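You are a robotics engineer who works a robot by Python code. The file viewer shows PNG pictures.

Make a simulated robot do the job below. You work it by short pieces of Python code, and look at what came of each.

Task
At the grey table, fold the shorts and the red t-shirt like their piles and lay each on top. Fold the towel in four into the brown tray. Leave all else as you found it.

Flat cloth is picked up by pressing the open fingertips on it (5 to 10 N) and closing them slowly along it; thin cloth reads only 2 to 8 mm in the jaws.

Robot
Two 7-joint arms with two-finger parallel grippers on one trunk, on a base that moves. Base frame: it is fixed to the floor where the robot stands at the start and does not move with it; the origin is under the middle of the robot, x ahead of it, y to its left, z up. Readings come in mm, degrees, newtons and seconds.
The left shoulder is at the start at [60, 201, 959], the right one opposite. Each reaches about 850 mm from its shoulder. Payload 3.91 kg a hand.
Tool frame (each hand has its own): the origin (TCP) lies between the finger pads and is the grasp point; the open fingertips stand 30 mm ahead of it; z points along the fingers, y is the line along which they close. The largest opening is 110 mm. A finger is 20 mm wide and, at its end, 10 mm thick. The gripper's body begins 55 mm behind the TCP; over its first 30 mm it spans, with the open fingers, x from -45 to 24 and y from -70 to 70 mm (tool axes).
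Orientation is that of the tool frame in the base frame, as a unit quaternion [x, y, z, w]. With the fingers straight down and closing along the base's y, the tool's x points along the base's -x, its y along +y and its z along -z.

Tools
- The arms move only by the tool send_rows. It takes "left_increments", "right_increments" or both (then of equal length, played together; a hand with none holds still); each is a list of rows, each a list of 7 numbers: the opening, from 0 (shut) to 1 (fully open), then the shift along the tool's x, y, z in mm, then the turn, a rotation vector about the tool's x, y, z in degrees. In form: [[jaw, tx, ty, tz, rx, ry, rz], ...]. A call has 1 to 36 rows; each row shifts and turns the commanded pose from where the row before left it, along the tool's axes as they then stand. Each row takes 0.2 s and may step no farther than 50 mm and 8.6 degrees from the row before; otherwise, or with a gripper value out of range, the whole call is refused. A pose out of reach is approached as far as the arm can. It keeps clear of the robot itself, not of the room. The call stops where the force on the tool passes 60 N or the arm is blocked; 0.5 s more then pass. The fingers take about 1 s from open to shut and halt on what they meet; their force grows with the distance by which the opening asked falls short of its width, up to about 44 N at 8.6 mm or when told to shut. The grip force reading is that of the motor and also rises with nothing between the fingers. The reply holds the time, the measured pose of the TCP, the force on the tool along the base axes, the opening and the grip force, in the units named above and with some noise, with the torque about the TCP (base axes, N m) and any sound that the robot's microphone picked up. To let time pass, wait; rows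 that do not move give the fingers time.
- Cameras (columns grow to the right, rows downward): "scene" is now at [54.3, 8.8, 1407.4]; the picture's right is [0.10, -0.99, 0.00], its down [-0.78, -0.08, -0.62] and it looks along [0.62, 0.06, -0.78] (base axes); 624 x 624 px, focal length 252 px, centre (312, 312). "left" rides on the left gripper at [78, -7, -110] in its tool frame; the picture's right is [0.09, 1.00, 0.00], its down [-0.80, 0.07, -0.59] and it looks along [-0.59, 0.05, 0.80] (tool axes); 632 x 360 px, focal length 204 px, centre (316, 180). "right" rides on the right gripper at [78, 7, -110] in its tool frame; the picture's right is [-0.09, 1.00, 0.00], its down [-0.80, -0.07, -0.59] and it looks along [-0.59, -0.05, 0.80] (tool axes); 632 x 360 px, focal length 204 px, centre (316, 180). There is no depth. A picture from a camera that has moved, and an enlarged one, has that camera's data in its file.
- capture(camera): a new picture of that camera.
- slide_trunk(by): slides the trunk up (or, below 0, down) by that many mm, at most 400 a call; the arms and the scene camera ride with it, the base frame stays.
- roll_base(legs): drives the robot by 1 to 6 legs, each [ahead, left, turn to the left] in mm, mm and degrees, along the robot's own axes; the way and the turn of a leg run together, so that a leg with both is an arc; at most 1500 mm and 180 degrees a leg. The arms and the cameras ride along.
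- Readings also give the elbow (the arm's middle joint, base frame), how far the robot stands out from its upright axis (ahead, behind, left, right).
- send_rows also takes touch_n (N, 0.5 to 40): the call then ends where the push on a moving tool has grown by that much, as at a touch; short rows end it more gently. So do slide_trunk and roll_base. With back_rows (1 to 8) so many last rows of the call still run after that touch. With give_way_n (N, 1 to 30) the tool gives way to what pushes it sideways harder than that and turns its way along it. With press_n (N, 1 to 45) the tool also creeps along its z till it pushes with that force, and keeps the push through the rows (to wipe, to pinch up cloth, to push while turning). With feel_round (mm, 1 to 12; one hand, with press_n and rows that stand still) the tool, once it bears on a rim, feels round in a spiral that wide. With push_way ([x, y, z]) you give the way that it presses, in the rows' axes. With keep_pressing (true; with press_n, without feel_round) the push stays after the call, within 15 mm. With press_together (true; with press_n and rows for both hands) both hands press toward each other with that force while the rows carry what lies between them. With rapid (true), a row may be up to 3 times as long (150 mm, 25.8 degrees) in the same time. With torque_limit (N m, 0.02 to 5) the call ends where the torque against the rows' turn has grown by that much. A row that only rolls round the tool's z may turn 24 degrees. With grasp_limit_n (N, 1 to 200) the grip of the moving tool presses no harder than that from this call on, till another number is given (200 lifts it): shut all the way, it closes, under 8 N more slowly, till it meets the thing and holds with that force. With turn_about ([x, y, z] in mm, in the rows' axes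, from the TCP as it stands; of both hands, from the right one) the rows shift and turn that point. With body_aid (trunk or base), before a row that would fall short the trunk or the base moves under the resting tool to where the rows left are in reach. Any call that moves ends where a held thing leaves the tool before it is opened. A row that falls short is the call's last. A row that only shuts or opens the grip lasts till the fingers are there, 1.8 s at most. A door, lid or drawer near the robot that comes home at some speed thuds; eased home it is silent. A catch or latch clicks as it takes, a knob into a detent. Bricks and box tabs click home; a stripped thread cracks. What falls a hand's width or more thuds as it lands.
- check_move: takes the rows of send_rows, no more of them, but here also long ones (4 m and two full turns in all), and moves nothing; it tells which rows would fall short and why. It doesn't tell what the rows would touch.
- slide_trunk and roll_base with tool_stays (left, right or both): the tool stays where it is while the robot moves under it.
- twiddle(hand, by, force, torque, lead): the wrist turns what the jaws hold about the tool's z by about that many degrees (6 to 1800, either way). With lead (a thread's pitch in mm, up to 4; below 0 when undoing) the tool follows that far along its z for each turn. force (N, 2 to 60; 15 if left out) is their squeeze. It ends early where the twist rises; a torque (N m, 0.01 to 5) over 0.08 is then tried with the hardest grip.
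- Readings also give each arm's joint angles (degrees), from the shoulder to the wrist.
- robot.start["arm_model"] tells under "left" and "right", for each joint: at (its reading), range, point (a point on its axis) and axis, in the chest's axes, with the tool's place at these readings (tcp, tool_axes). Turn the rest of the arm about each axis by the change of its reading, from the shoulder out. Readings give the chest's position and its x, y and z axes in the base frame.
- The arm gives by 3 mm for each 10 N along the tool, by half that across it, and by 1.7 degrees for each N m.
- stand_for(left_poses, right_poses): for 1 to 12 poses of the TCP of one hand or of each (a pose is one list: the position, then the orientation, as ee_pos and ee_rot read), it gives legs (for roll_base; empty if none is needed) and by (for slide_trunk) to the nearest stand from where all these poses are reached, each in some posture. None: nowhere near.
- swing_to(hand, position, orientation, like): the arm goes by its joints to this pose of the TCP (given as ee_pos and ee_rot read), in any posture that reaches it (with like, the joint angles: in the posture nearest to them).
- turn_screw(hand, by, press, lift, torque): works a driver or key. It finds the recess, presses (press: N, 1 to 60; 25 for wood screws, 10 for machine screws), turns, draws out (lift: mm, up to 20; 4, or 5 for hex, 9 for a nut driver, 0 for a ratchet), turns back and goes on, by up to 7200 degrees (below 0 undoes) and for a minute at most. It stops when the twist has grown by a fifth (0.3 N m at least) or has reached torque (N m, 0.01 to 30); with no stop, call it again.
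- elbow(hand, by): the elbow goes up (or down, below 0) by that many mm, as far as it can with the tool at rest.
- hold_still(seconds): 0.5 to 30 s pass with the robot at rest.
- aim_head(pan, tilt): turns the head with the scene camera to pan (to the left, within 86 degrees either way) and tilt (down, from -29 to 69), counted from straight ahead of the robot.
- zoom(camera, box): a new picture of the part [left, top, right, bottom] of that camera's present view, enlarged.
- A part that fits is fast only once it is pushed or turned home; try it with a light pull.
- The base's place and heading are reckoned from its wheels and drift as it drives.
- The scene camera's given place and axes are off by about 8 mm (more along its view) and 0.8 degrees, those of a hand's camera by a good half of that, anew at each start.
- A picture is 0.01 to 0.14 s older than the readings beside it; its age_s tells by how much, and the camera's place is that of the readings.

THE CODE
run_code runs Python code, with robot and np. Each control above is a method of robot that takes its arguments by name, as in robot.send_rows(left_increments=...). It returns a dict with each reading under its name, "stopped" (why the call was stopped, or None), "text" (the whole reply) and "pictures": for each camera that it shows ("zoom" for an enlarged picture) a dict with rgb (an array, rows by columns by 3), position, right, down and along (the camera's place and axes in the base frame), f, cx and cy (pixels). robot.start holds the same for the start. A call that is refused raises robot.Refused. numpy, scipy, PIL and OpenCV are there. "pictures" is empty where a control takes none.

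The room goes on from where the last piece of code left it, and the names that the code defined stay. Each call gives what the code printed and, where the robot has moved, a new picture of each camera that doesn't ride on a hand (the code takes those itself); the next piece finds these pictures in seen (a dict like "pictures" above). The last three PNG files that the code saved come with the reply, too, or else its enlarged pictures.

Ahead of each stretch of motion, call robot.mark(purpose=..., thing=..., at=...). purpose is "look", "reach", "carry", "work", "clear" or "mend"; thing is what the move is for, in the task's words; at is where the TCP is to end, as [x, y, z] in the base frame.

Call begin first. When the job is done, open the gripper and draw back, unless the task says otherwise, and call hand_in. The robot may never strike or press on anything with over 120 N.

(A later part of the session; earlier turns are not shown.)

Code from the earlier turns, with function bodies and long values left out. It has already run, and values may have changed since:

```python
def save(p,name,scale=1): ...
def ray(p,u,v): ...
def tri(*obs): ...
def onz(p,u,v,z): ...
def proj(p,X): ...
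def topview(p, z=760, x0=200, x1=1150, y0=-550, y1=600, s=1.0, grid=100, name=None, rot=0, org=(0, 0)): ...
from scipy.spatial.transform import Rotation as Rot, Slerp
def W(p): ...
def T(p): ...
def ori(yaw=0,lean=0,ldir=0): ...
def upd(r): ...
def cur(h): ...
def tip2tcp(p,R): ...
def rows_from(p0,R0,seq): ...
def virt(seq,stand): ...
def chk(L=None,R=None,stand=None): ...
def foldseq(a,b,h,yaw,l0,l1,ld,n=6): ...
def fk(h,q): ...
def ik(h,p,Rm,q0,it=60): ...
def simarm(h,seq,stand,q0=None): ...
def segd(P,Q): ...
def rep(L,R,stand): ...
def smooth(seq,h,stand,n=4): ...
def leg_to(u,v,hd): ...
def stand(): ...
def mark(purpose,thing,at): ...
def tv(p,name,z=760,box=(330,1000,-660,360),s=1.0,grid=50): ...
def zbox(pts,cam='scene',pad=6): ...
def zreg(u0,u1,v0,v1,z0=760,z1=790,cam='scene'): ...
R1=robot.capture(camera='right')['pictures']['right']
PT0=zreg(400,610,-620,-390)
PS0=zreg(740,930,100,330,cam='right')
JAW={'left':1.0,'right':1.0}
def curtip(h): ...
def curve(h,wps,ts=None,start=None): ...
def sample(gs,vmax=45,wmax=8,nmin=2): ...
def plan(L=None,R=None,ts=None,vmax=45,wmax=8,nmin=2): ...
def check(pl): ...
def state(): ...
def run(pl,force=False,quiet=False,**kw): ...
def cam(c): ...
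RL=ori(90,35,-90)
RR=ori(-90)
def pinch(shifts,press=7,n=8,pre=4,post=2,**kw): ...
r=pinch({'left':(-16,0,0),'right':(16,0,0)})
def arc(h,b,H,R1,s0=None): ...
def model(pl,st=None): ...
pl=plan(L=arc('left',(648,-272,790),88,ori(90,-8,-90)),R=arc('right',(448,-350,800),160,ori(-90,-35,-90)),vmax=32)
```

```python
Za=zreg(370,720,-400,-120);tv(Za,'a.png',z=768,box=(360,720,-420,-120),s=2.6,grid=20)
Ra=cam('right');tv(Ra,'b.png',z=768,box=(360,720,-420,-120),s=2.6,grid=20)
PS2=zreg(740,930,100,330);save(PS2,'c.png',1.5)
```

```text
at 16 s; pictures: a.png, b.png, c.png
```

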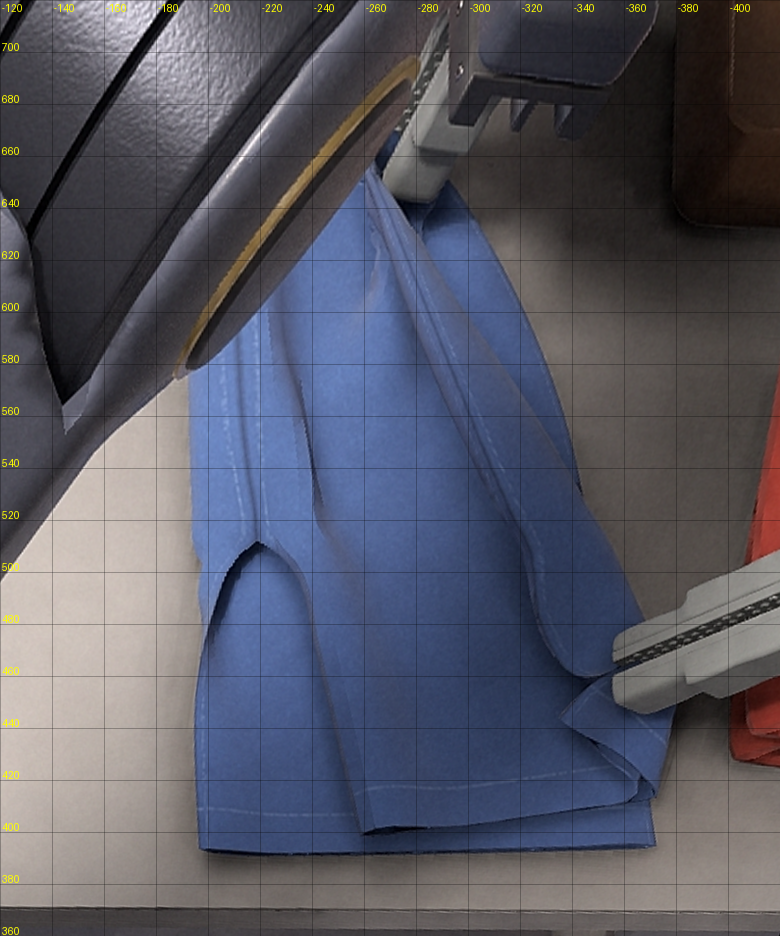

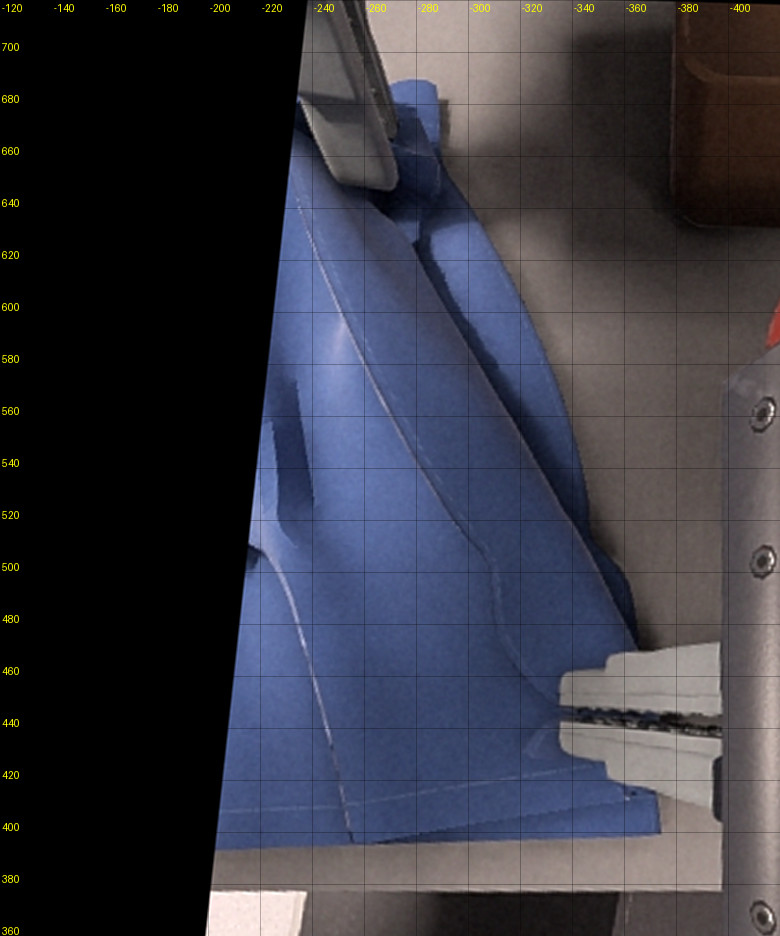

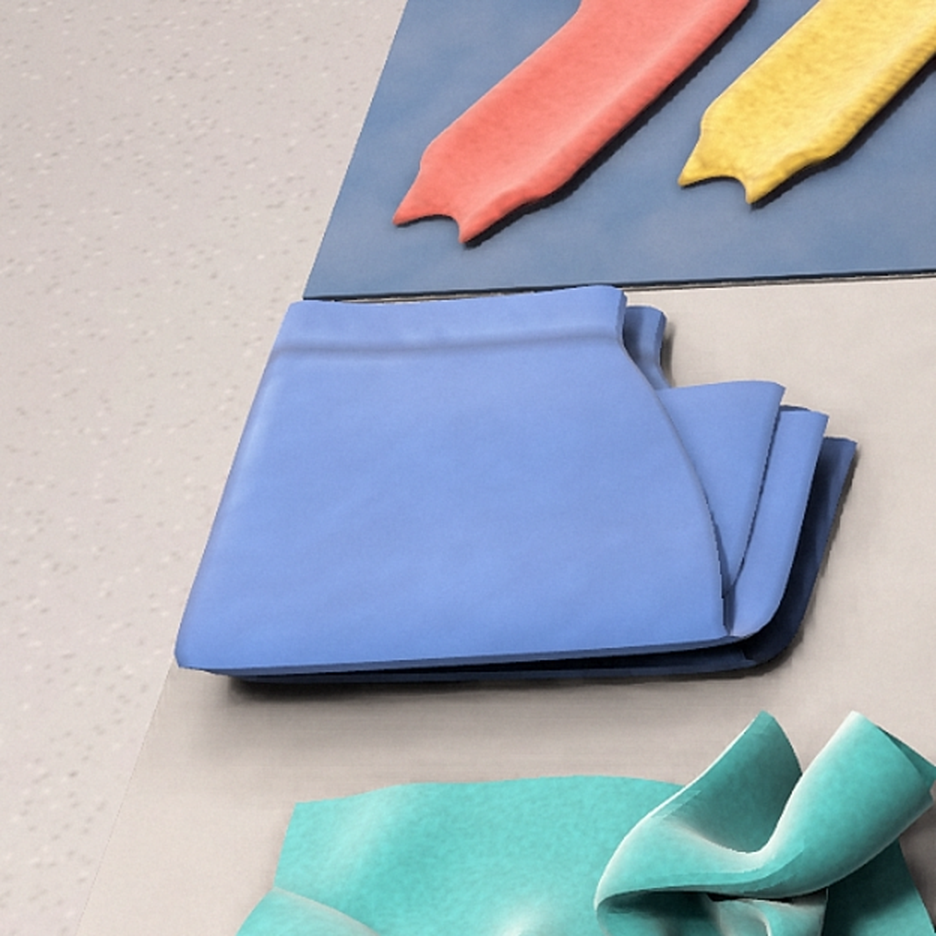

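```python
RL2=ori(90,-12,-90);RR2=ori(-90,-45,-90)
pl=plan(L=[((648,-222,835),RL2,0),((648,-158,858),RL2,0)],R=[((448,-265,880),RR2,0),((448,-170,930),RR2,0)],ts=[.5,1],vmax=28)
print(len(pl['left']),check(pl));model(pl)
mark('mend','the shorts',(448,-190,950))
run(pl)
save(cam('left'),'a.png',1.5);save(cam('right'),'b.png',1.5);save(zreg(370,720,-400,-100,z1=900),'c.png',1.5)
```

```text
9 every row is in reach
left ikerr 0 min elbow v -125 min wrist v -302 q end [-43.7  58.2 -33.8  65.3  -0.5  75.9 121. ]
right ikerr 0 min elbow v -441 min wrist v -479 q end [-17.2  14.8  -5.1 116.8  33.1  55.4  73. ]
["left joints allow a turn about the tool's z of: [320.0, -60.0]", "right joints allow a turn about the tool's z of: [100.0, -340.0]"]
left tip [ 647.7 -157.9  857.8] dir [0.0, 0.21, -0.98] w 7.8 gf 35.5 F [-0.4 -0.1 -0.3] elbow [ 385.6  -70.9 1197. ] q [-44.1, 57.6, -34.2, 66.3, -0.9, 75.4, 121.2]
right tip [ 447.4 -169.2  929.7] dir [-0.0, 0.71, -0.71] w 3.2 gf 44.0 F [-0.1  0.5  0.8] elbow [ 201.4 -411.2 1275. ] q [-17.4, 14.6, -4.4, 117.1, 33.0, 54.8, 73.5]
t 18.8 stand [113.8, -98.9, -9.9, 0.0]
at 20 s; pictures: scene, a.png, b.png, c.png
```

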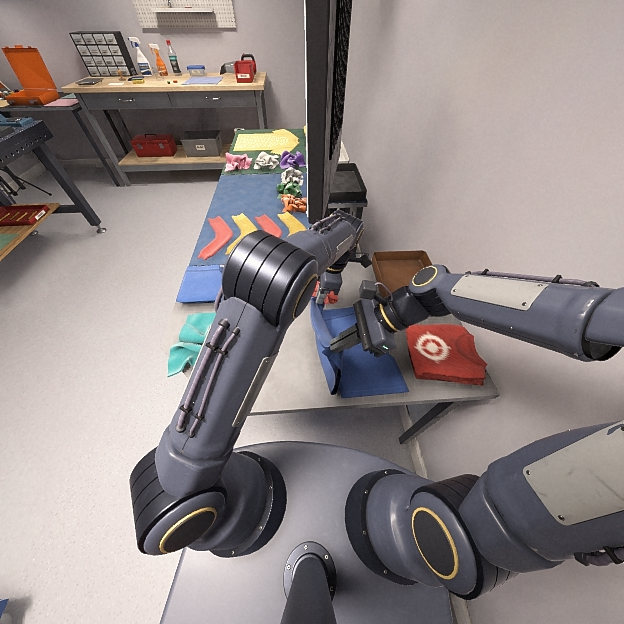

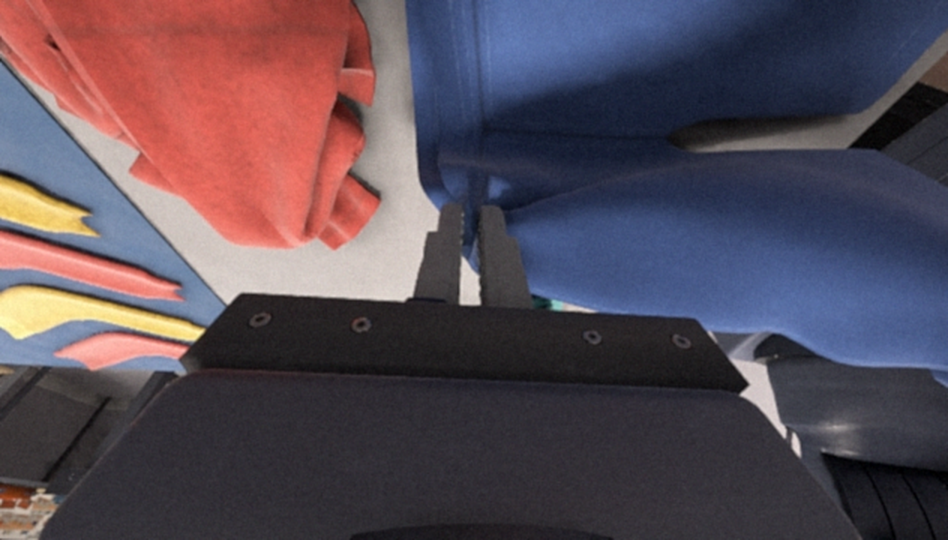

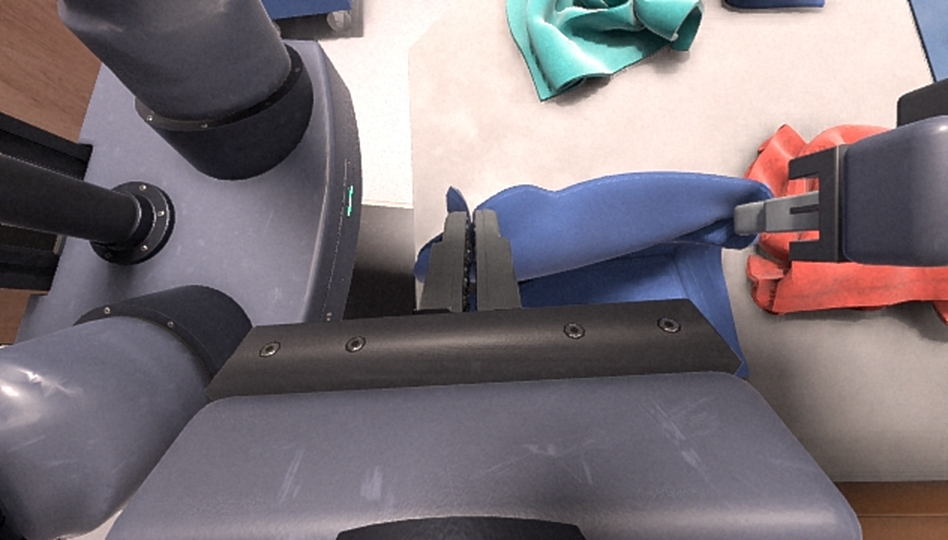

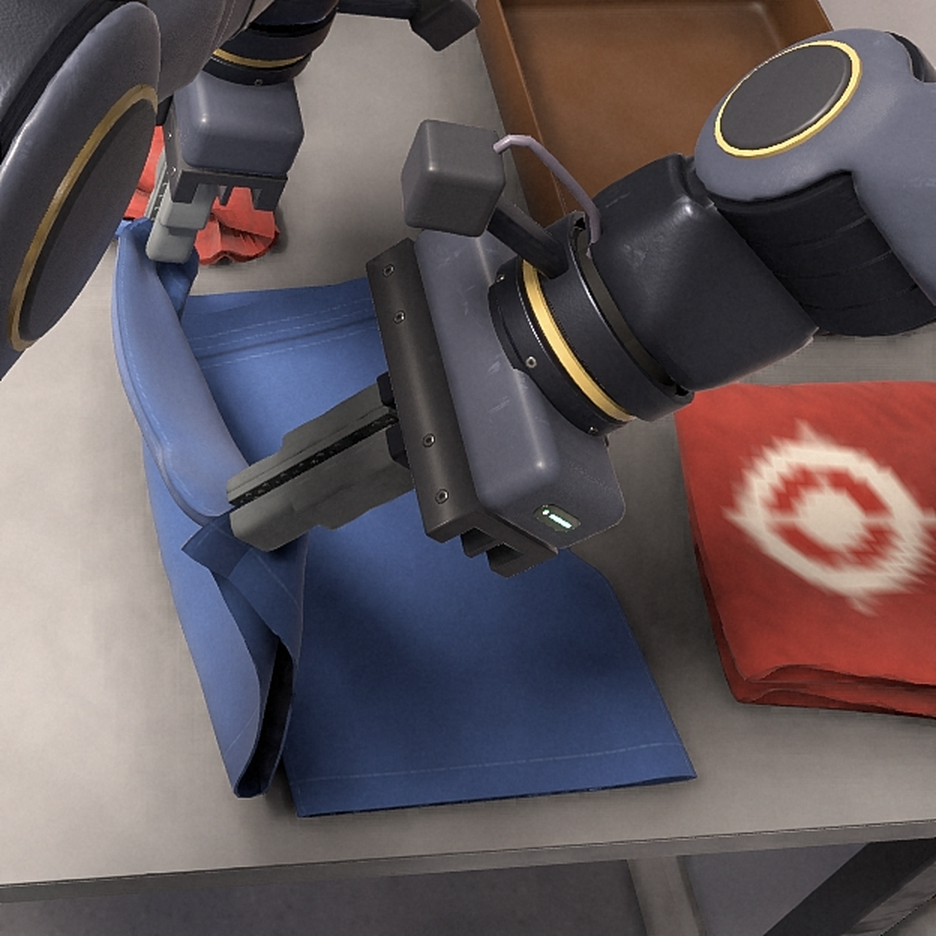

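```python
Zb=zreg(370,720,-400,-100,z1=900);Lb=cam('left')
for z in(765,780,795): print(z,T(onz(Zb,248/1.5,796/1.5,z)))
print('lower inner hem',T(onz(Zb,299/1.5,815/1.5,765)),'crotch',T(onz(Lb,668/1.5,137/1.5,770)))
RL3=ori(90,-18,-90);RR3=ori(-90,-55,-90)
pl=plan(L=[((648,-178,852),RL2,0),((648,-222,812),RL3,0)],R=[((446,-192,922),RR2,0),((446,-282,830),RR3,0)],ts=[.25,1],vmax=18)
print(len(pl['left']),check(pl));model(pl)
mark('work','the shorts',(446,-306,847))
run(pl)
save(cam('left'),'a.png',1.5);save(cam('right'),'b.png',1.5);Zb=zreg(370,720,-400,-120);save(Zb,'c.png',1.5)
```

```text
765 [ 402.4 -174.9  765. ]
780 [ 396.9 -173.3  780. ]
795 [ 391.4 -171.6  795. ]
lower inner hem [ 392.4 -196.   765. ] crotch [ 519.5 -178.8  770. ]
10 every row is in reach
left ikerr 0 min elbow v -126 min wrist v -295 q end [-44.3  73.  -32.8  49.5  -0.   83.1 127.7]
right ikerr 0 min elbow v -457 min wrist v -474 q end [  7.8  29.6 -11.5 114.7  39.2  64.2  36.6]
["left joints allow a turn about the tool's z of: [320.0, -50.0]", "right joints allow a turn about the tool's z of: [150.0, -310.0]"]
left tip [ 647.7 -222.2  812.6] dir [0.0, 0.31, -0.95] w 7.8 gf 34.9 F [-0.1  0.  -0.3] elbow [ 400.5 -126.1 1135. ] q [-44.7, 71.9, -33.0, 51.1, -0.2, 82.3, 127.3]
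right tip [ 446.  -282.7  830.1] dir [-0.0, 0.82, -0.57] w 3.2 gf 44.2 F [-0.2  0.9  0.9] elbow [ 275.3 -458.3 1229. ] q [7.7, 29.1, -10.9, 115.1, 39.0, 63.7, 37.0]
t 22.1 stand [113.8, -98.9, -9.9, 0.0]
at 22 s; pictures: scene, a.png, b.png, c.png
```

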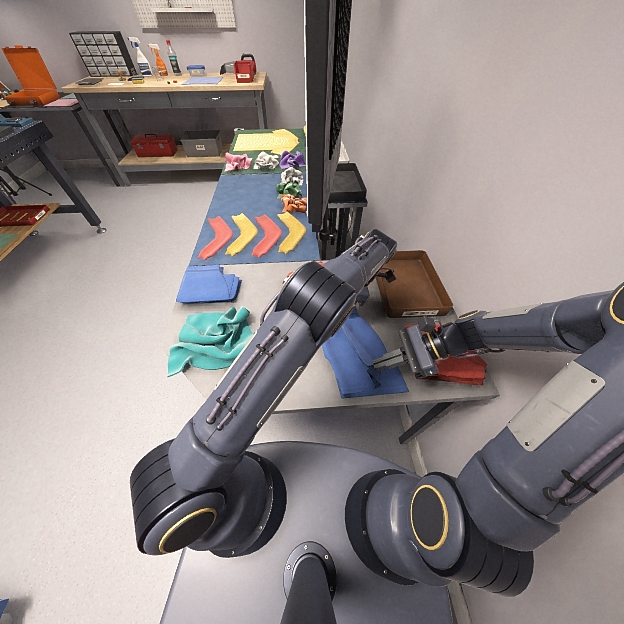

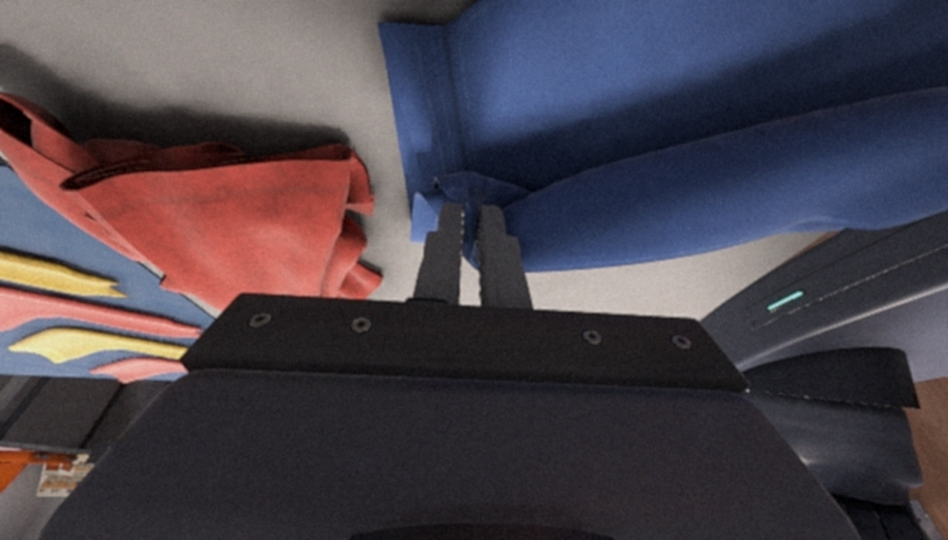

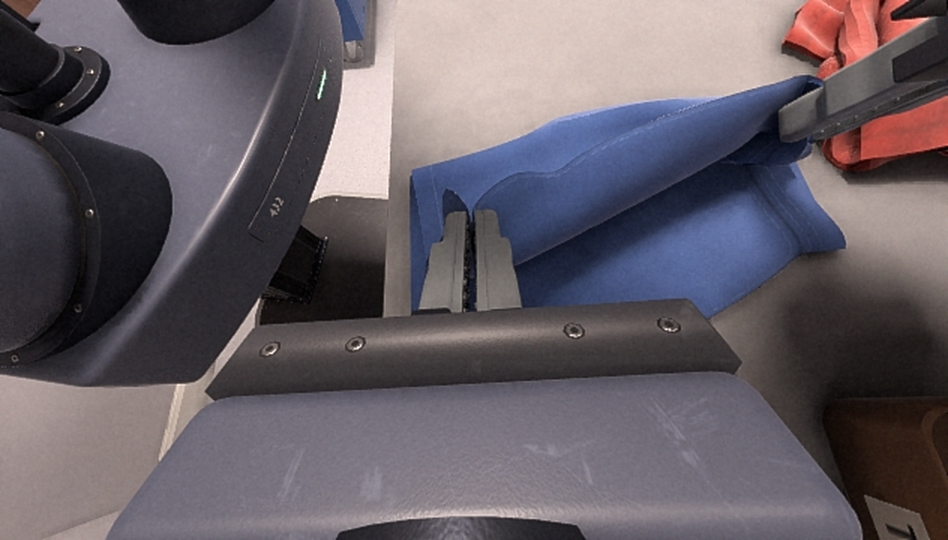

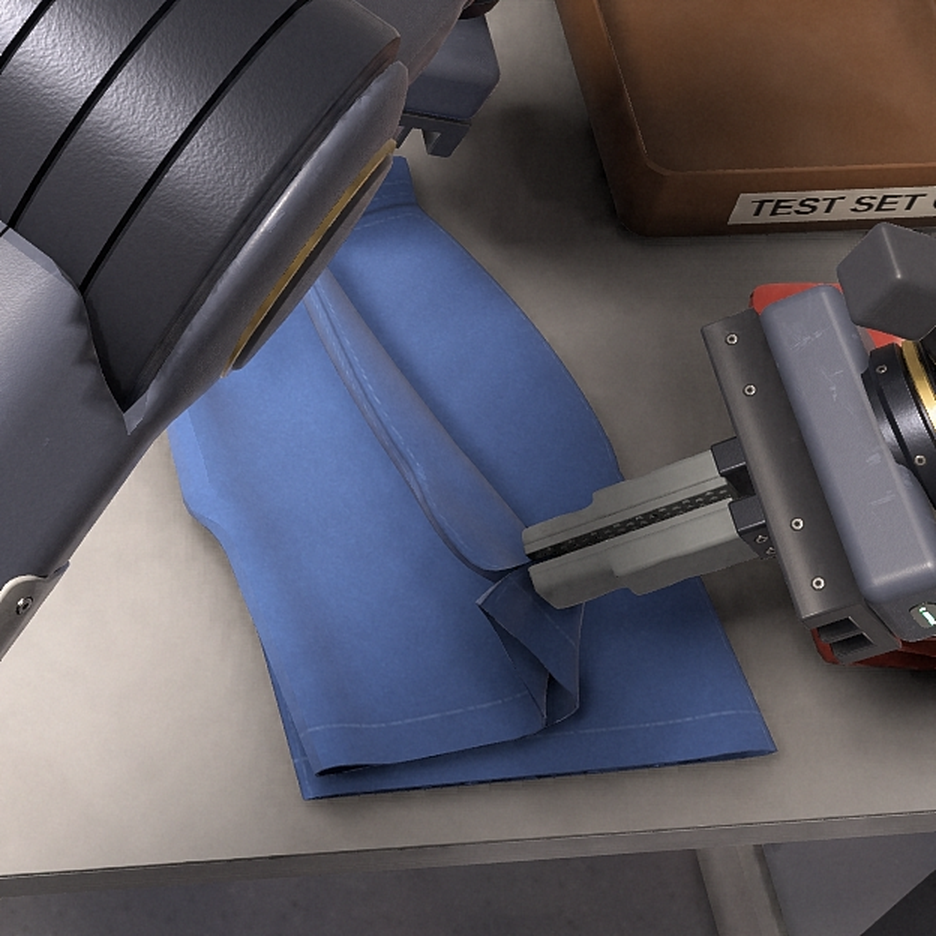

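```python
def seq(h,steps):
    """steps: (dtip, R or None, opening) per row"""
    p,R=curtip(h);s=[]
    for d,R1,j in steps:
        p=p+np.array(d,float);R=R if R1 is None else R1;s.append((tip2tcp(p,R),R,j/110))
    return s
pl={'left':seq('left',[((0,-6,-2),None,0),((0,-7,-2),None,50),((0,-7,0),None,50),((0,-8,0),None,50),((0,-8,3),None,50),((0,-8,10),None,50),((0,-5,22),None,50),((0,0,22),None,50),((0,0,10),None,50)]),
    'right':seq('right',[((-2,-7,-2),None,0),((-3,-8,-2),None,50),((-3,-8,0),None,50),((-3,-10,0),None,50),((0,-12,3),None,50),((0,-14,10),None,50),((0,-10,22),None,50),((0,0,22),None,50),((0,0,10),None,50)])}
print(check(pl));model(pl)
mark('clear','the shorts',(435,-376,910))
run(pl)
save(cam('left'),'a.png',1.5);save(cam('right'),'b.png',1.5);Zb=zreg(370,720,-400,-120);save(Zb,'c.png',1.5)
```

```text
every row is in reach
left ikerr 0 min elbow v -143 min wrist v -343 q end [-43.   78.4 -32.   26.    0.8 101.2 129.3]
right ikerr 0 min elbow v -469 min wrist v -544 q end [ 11.4  21.  -15.  107.   31.7  80.   41.7]
["left joints allow a turn about the tool's z of: [310.0, -50.0]", "right joints allow a turn about the tool's z of: [140.0, -310.0]"]
left tip [ 648.3 -271.6  875.7] dir [-0.0, 0.31, -0.95] w 49.6 gf 0.0 F [-0.   0.2 -0.5] elbow [ 410.3 -139.6 1105. ] q [-43.3, 77.6, -32.0, 27.2, 0.5, 100.9, 129.1]
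right tip [ 435.  -351.6  893.3] dir [-0.0, 0.82, -0.58] w 50.2 gf 0.0 F [-0.2  0.5  1.1] elbow [ 227.2 -457.8 1249. ] q [11.1, 20.4, -14.7, 107.6, 31.7, 79.5, 42.2]
t 24.3 stand [113.8, -98.9, -9.9, 0.0]
at 24 s; pictures: scene, a.png, b.png, c.png
```

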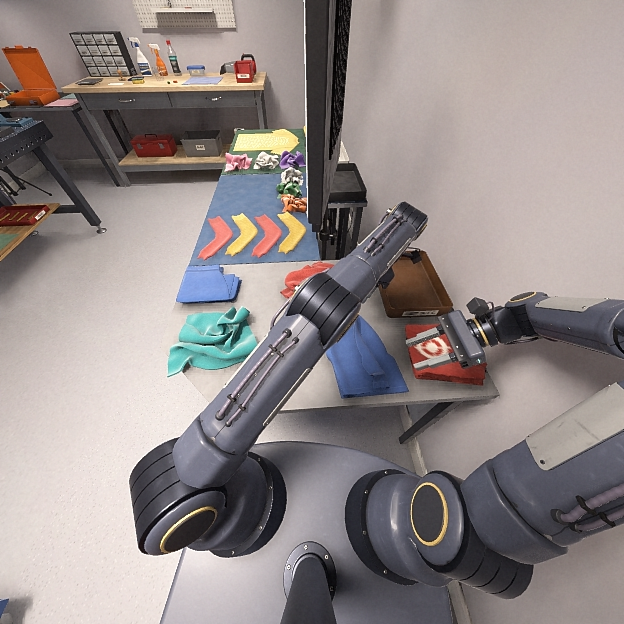

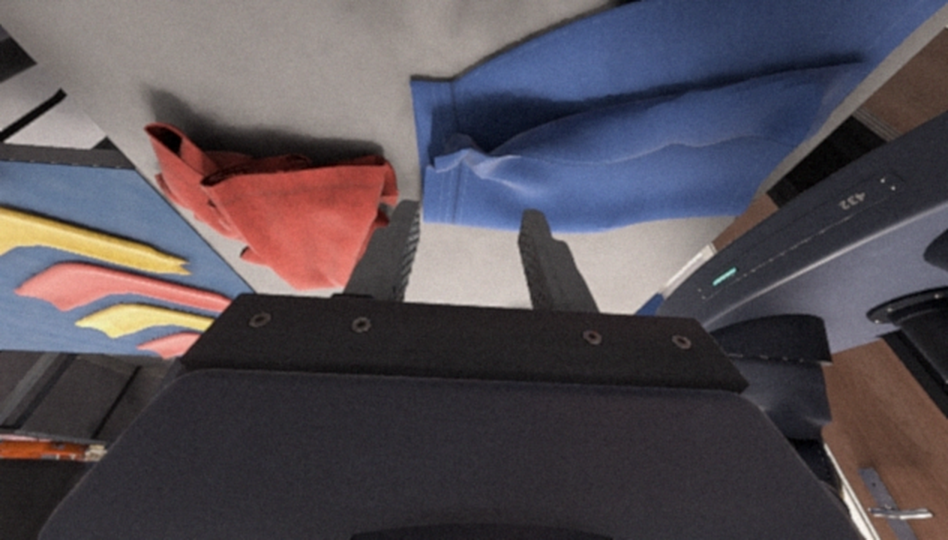

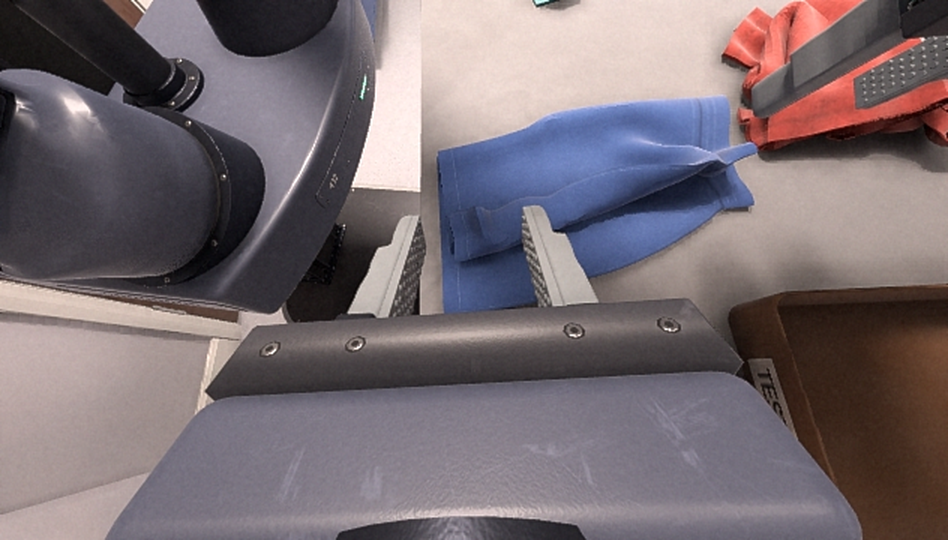

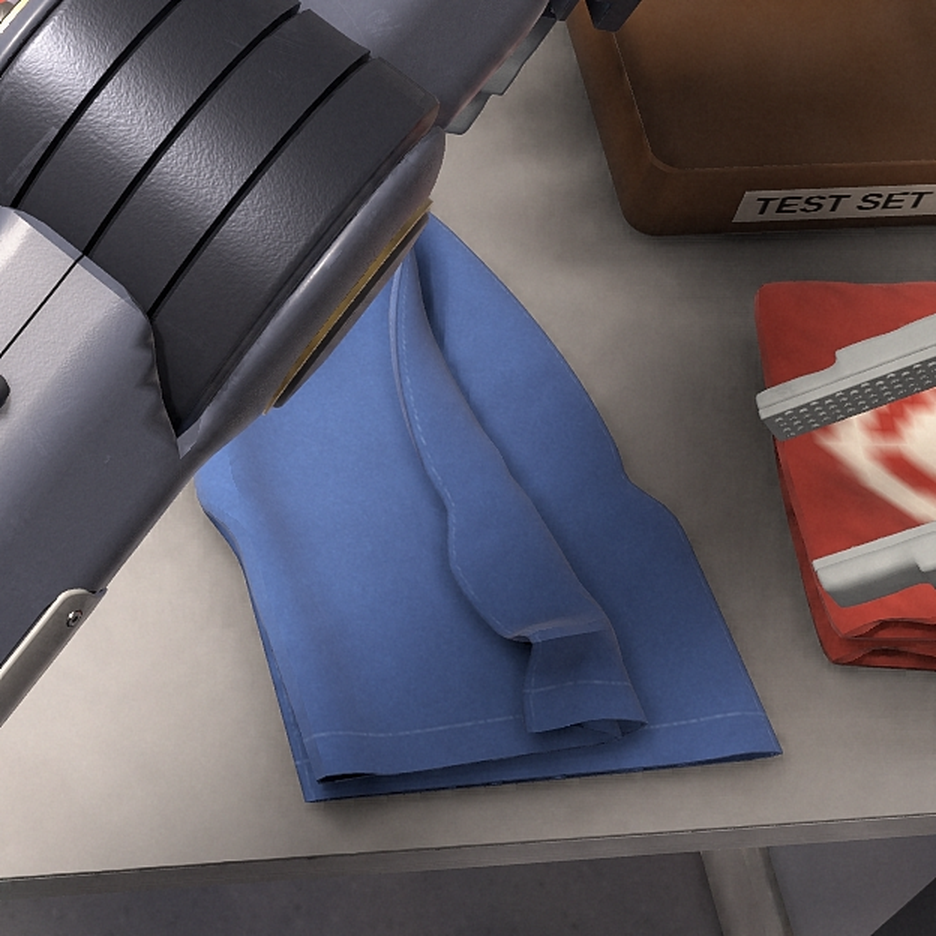

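```python
La=zreg(380,720,-390,-160,cam='left');Ra=zreg(380,720,-390,-160,cam='right')
save(La,'a.png',2);save(Ra,'b.png',2);tv(Zb,'c.png',z=775,box=(360,720,-420,-120),s=2.6,grid=20)
```

```text
at 24 s; pictures: a.png, b.png, c.png
```

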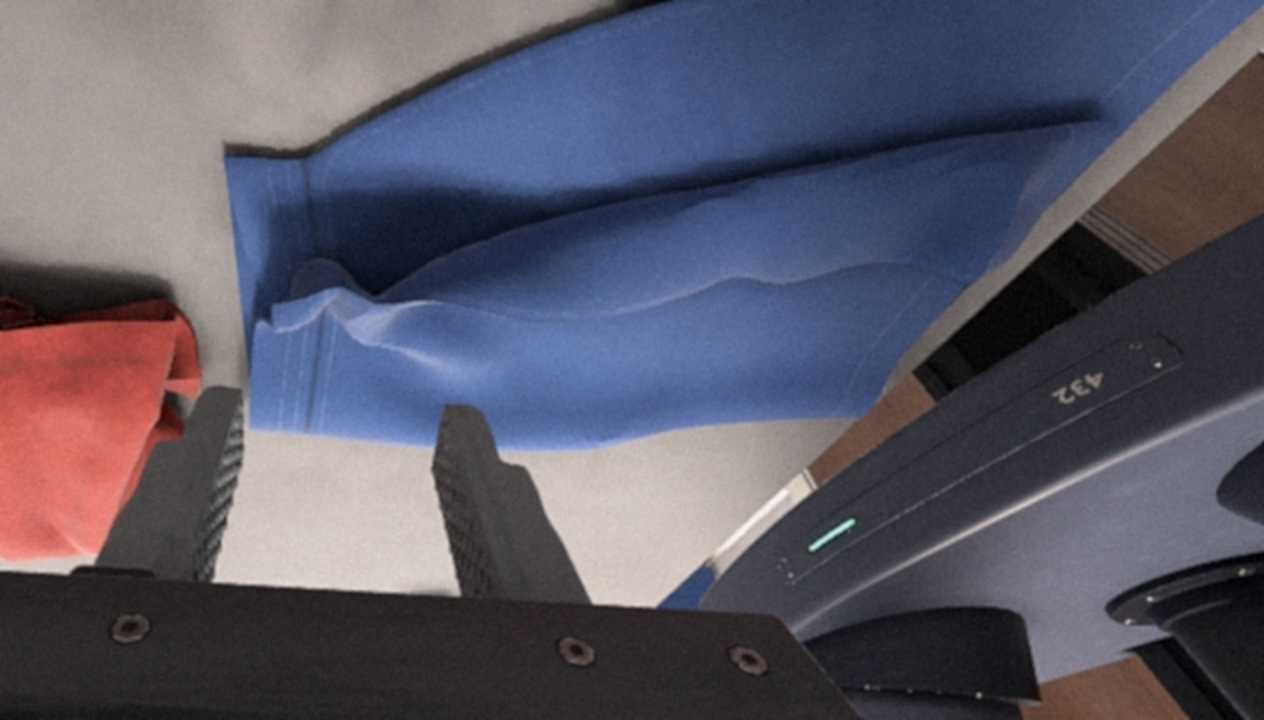

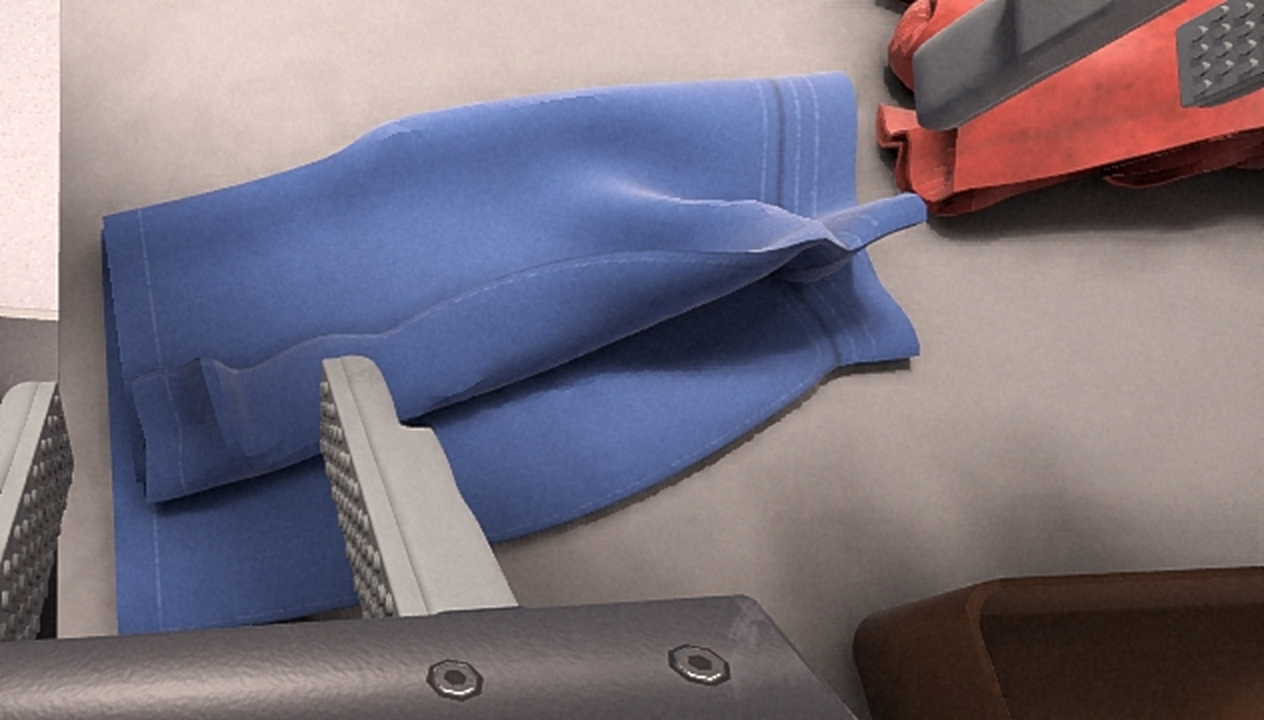

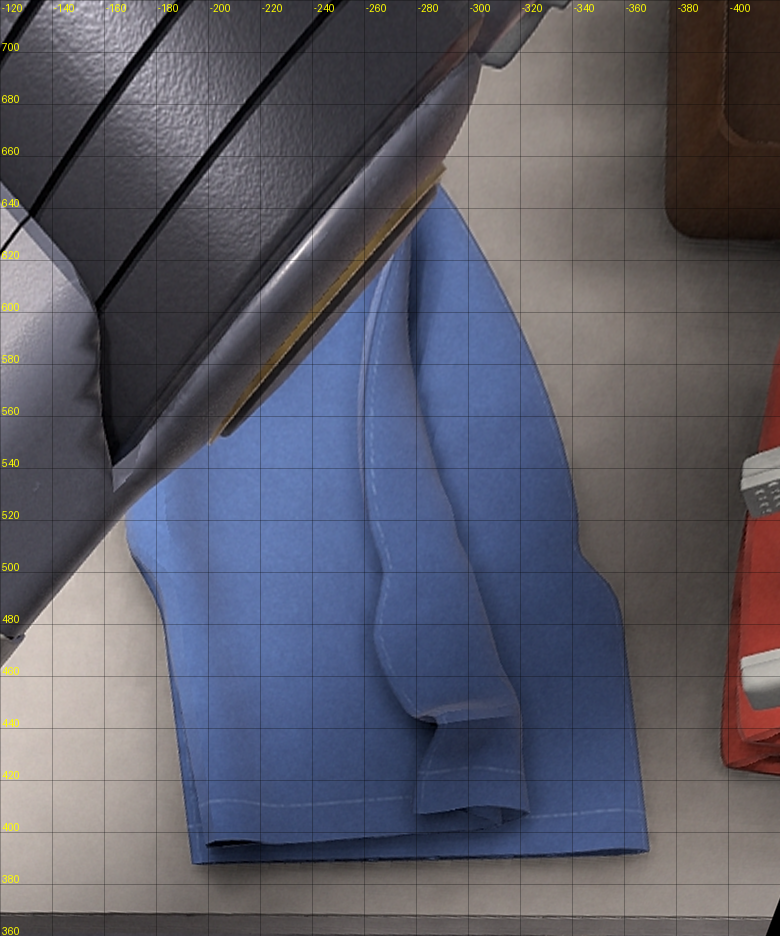

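```python
for n,o in dict(waist=[(La,275/2,312/2),(Ra,925/2,207/2)],notch=[(La,740/2,278/2),(Ra,390/2,330/2),(Zb,447/1.5,510/1.5)],hem=[(Ra,135/2,378/2),(Zb,527/1.5,731/1.5)],hemcrease=[(Ra,148/2,501/2),(Zb,647/1.5,723/1.5),(La,1100/2,122/2)],kink=[(Ra,203/2,360/2),(Zb,527/1.5,640/1.5)],wfold=[(La,252/2,429/2),(Ra,850/2,75/2)],wlow=[(La,225/2,157/2),(Ra,918/2,355/2)],inhem=[(Ra,104/2,217/2),(Zb,318/1.5,777/1.5)]).items():
    x,e=tri(*o);print(n,T(x),e)
```

```text
waist [ 675.1 -254.4  801.9] [3.8, 3.8]
notch [ 500.8 -267.6  775. ] [3.4, 3.7, 1.1]
hem [ 406.5 -277.5  779.1] [0.4, 0.4]
hemcrease [ 410.6 -325.   764.9] [4.5, 1.9, 3.5]
kink [ 433.4 -281.1  795.4] [0.6, 0.6]
wfold [ 690.5 -172.7  779.7] [2.2, 2.2]
wlow [ 696.  -286.3  758.8] [3.3, 3.3]
inhem [ 395.9 -200.1  774.9] [0.6, 0.6]
at 24 s; pictures: none, as the robot has not moved
```

```python
RLs=ori(90,20,-90);RRs=ori(-90,5,-90)
pl=plan(L=[((640,-215,840),ori(90,10,-90),70),((636,-203,790),RLs,70),((636,-222,781),RLs,70),((636,-283,779),RLs,70)],
        R=[((448,-290,860),ori(-90,-25,-90),70),((458,-245,825),ori(-90,-5,-90),70),((461,-236,800),RRs,70),((462,-236,786),RRs,70)],ts=[.3,.55,.7,1],vmax=20)
print(len(pl['left']),check(pl));model(pl)
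mark('mend','the shorts',(636,-273,807))
run(pl)
La=zreg(380,720,-390,-160,cam='left');Ra=cam('right')
save(La,'a.png',1.5);save(Ra,'b.png',1.5);Zb=zreg(370,720,-400,-120);save(Zb,'c.png',1.5)
```

```text
14 every row is in reach
left ikerr 0 min elbow v -129 min wrist v -325 q end [-34.3  60.2 -17.5  73.5  18.8  46.2 112.2]
right ikerr 0 min elbow v -451 min wrist v -529 q end [-43.2  35.9 -19.4 116.3 -17.4  41.4 120.5]
["left joints allow a turn about the tool's z of: [330.0, -80.0]", "right joints allow a turn about the tool's z of: [110.0, -330.0]"]
left tip [ 635.3 -282.8  778.1] dir [-0.0, -0.35, -0.94] w 69.6 gf 0.2 F [ 0.3 -0.1  0.1] elbow [ 425.7  -47.9 1176. ] q [-34.3, 59.5, -17.6, 74.7, 19.2, 45.4, 111.8]
right tip [ 463.1 -235.5  786.2] dir [0.0, -0.08, -1.0] w 70.2 gf 0.1 F [-0.  -0.3  0.5] elbow [ 282.7 -299.1 1263. ] q [-44.1, 35.9, -19.9, 116.3, -16.8, 41.1, 120.6]
t 27.4 stand [113.8, -98.9, -9.9, 0.0]
at 28 s; pictures: scene, a.png, b.png, c.png
```

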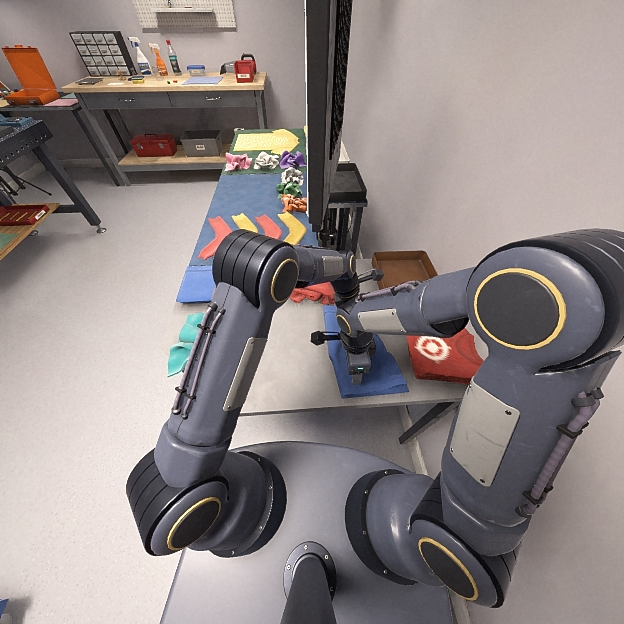

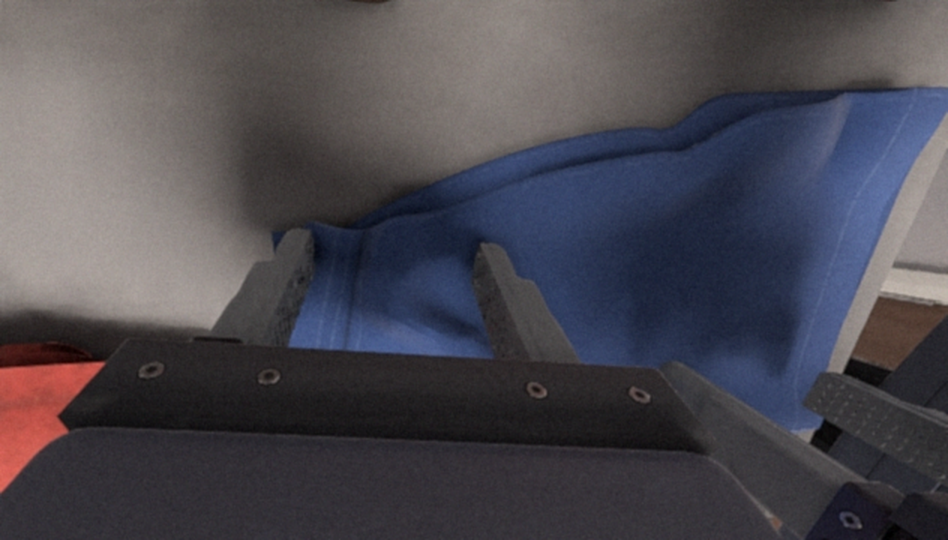

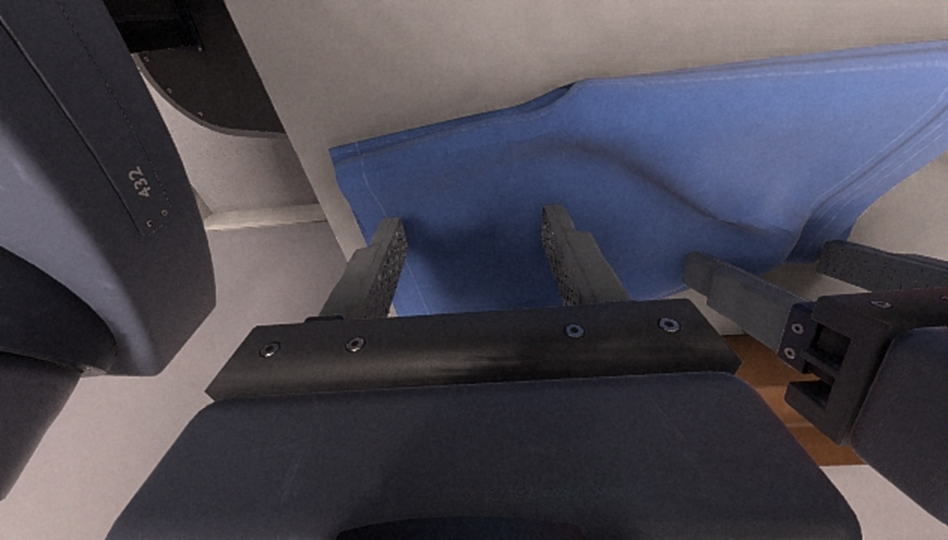

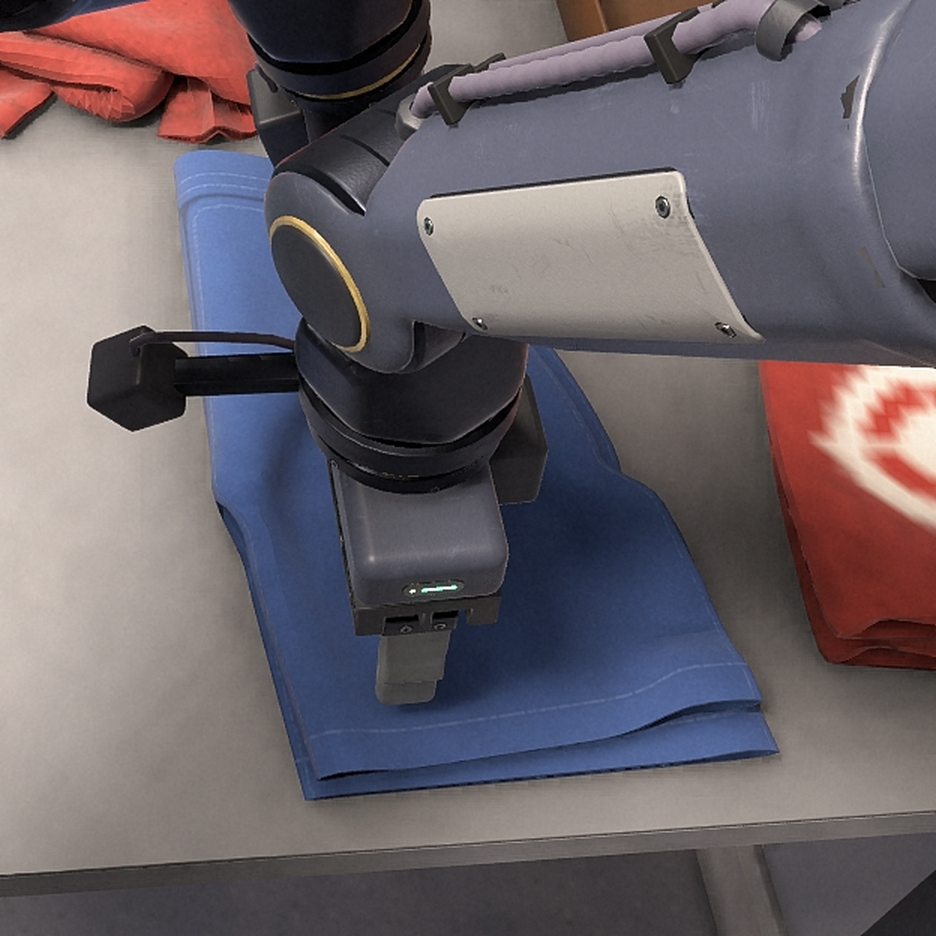

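```python
for n,a,b in [('waistR',(470,525),(620,287)),('waistL',(828,470),(290,304)),('nearL',(1085,100),(176,660)),('hemU',(318,461),(784,386)),('hemL',(266,437),(828,414)),('navy',(228,417),(857,441)),('nearR',(437,216),(725,636))]:
    x,e=tri((PS0,a[0]/1.8,a[1]/1.8),(PS2,b[0]/1.5,b[1]/1.5));print(n,T(x),e)
for n,a,b in [('collar near',(174,209),(762,557)),('collar far',(226,270),(661,345)),('near right',(165,171),(742,660)),('logo',(301,226),(345,432))]:
    x,e=tri((R1,a[0]/1.5,a[1]/1.5),(PT0,b[0]/1.5,b[1]/1.5));print(n,T(x),e)
tv(PS2,'a.png',z=790,box=(700,960,60,360),s=3,grid=20);tv(PT0,'b.png',z=790,box=(380,660,-640,-360),s=3,grid=20)
tv(cam('right'),'c.png',z=773,box=(360,720,-420,-120),s=2.6,grid=20)
```

```text
waistR [910.3 187.4 783.6] [2.4, 2.4]
waistL [905.7 301.8 786.7] [2.6, 2.6]
nearL [739.3 299.3 785.2] [1.7, 1.7]
hemU [857.7 123.3 780.8] [1.5, 1.5]
hemL [850.3 109.1 772.7] [2.0, 2.0]
navy [845.3 100.3 764.2] [1.7, 1.7]
nearR [739.  127.7 783. ] [1.3, 1.3]
collar near [ 445.4 -596.1  790.9] [1.0, 1.0]
collar far [ 536.3 -603.7  789.3] [0.7, 0.7]
near right [ 406.8 -567.3  793. ] [0.5, 0.5]
logo [ 500.7 -459.8  800.3] [0.2, 0.2]
at 28 s; pictures: a.png, b.png, c.png
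```

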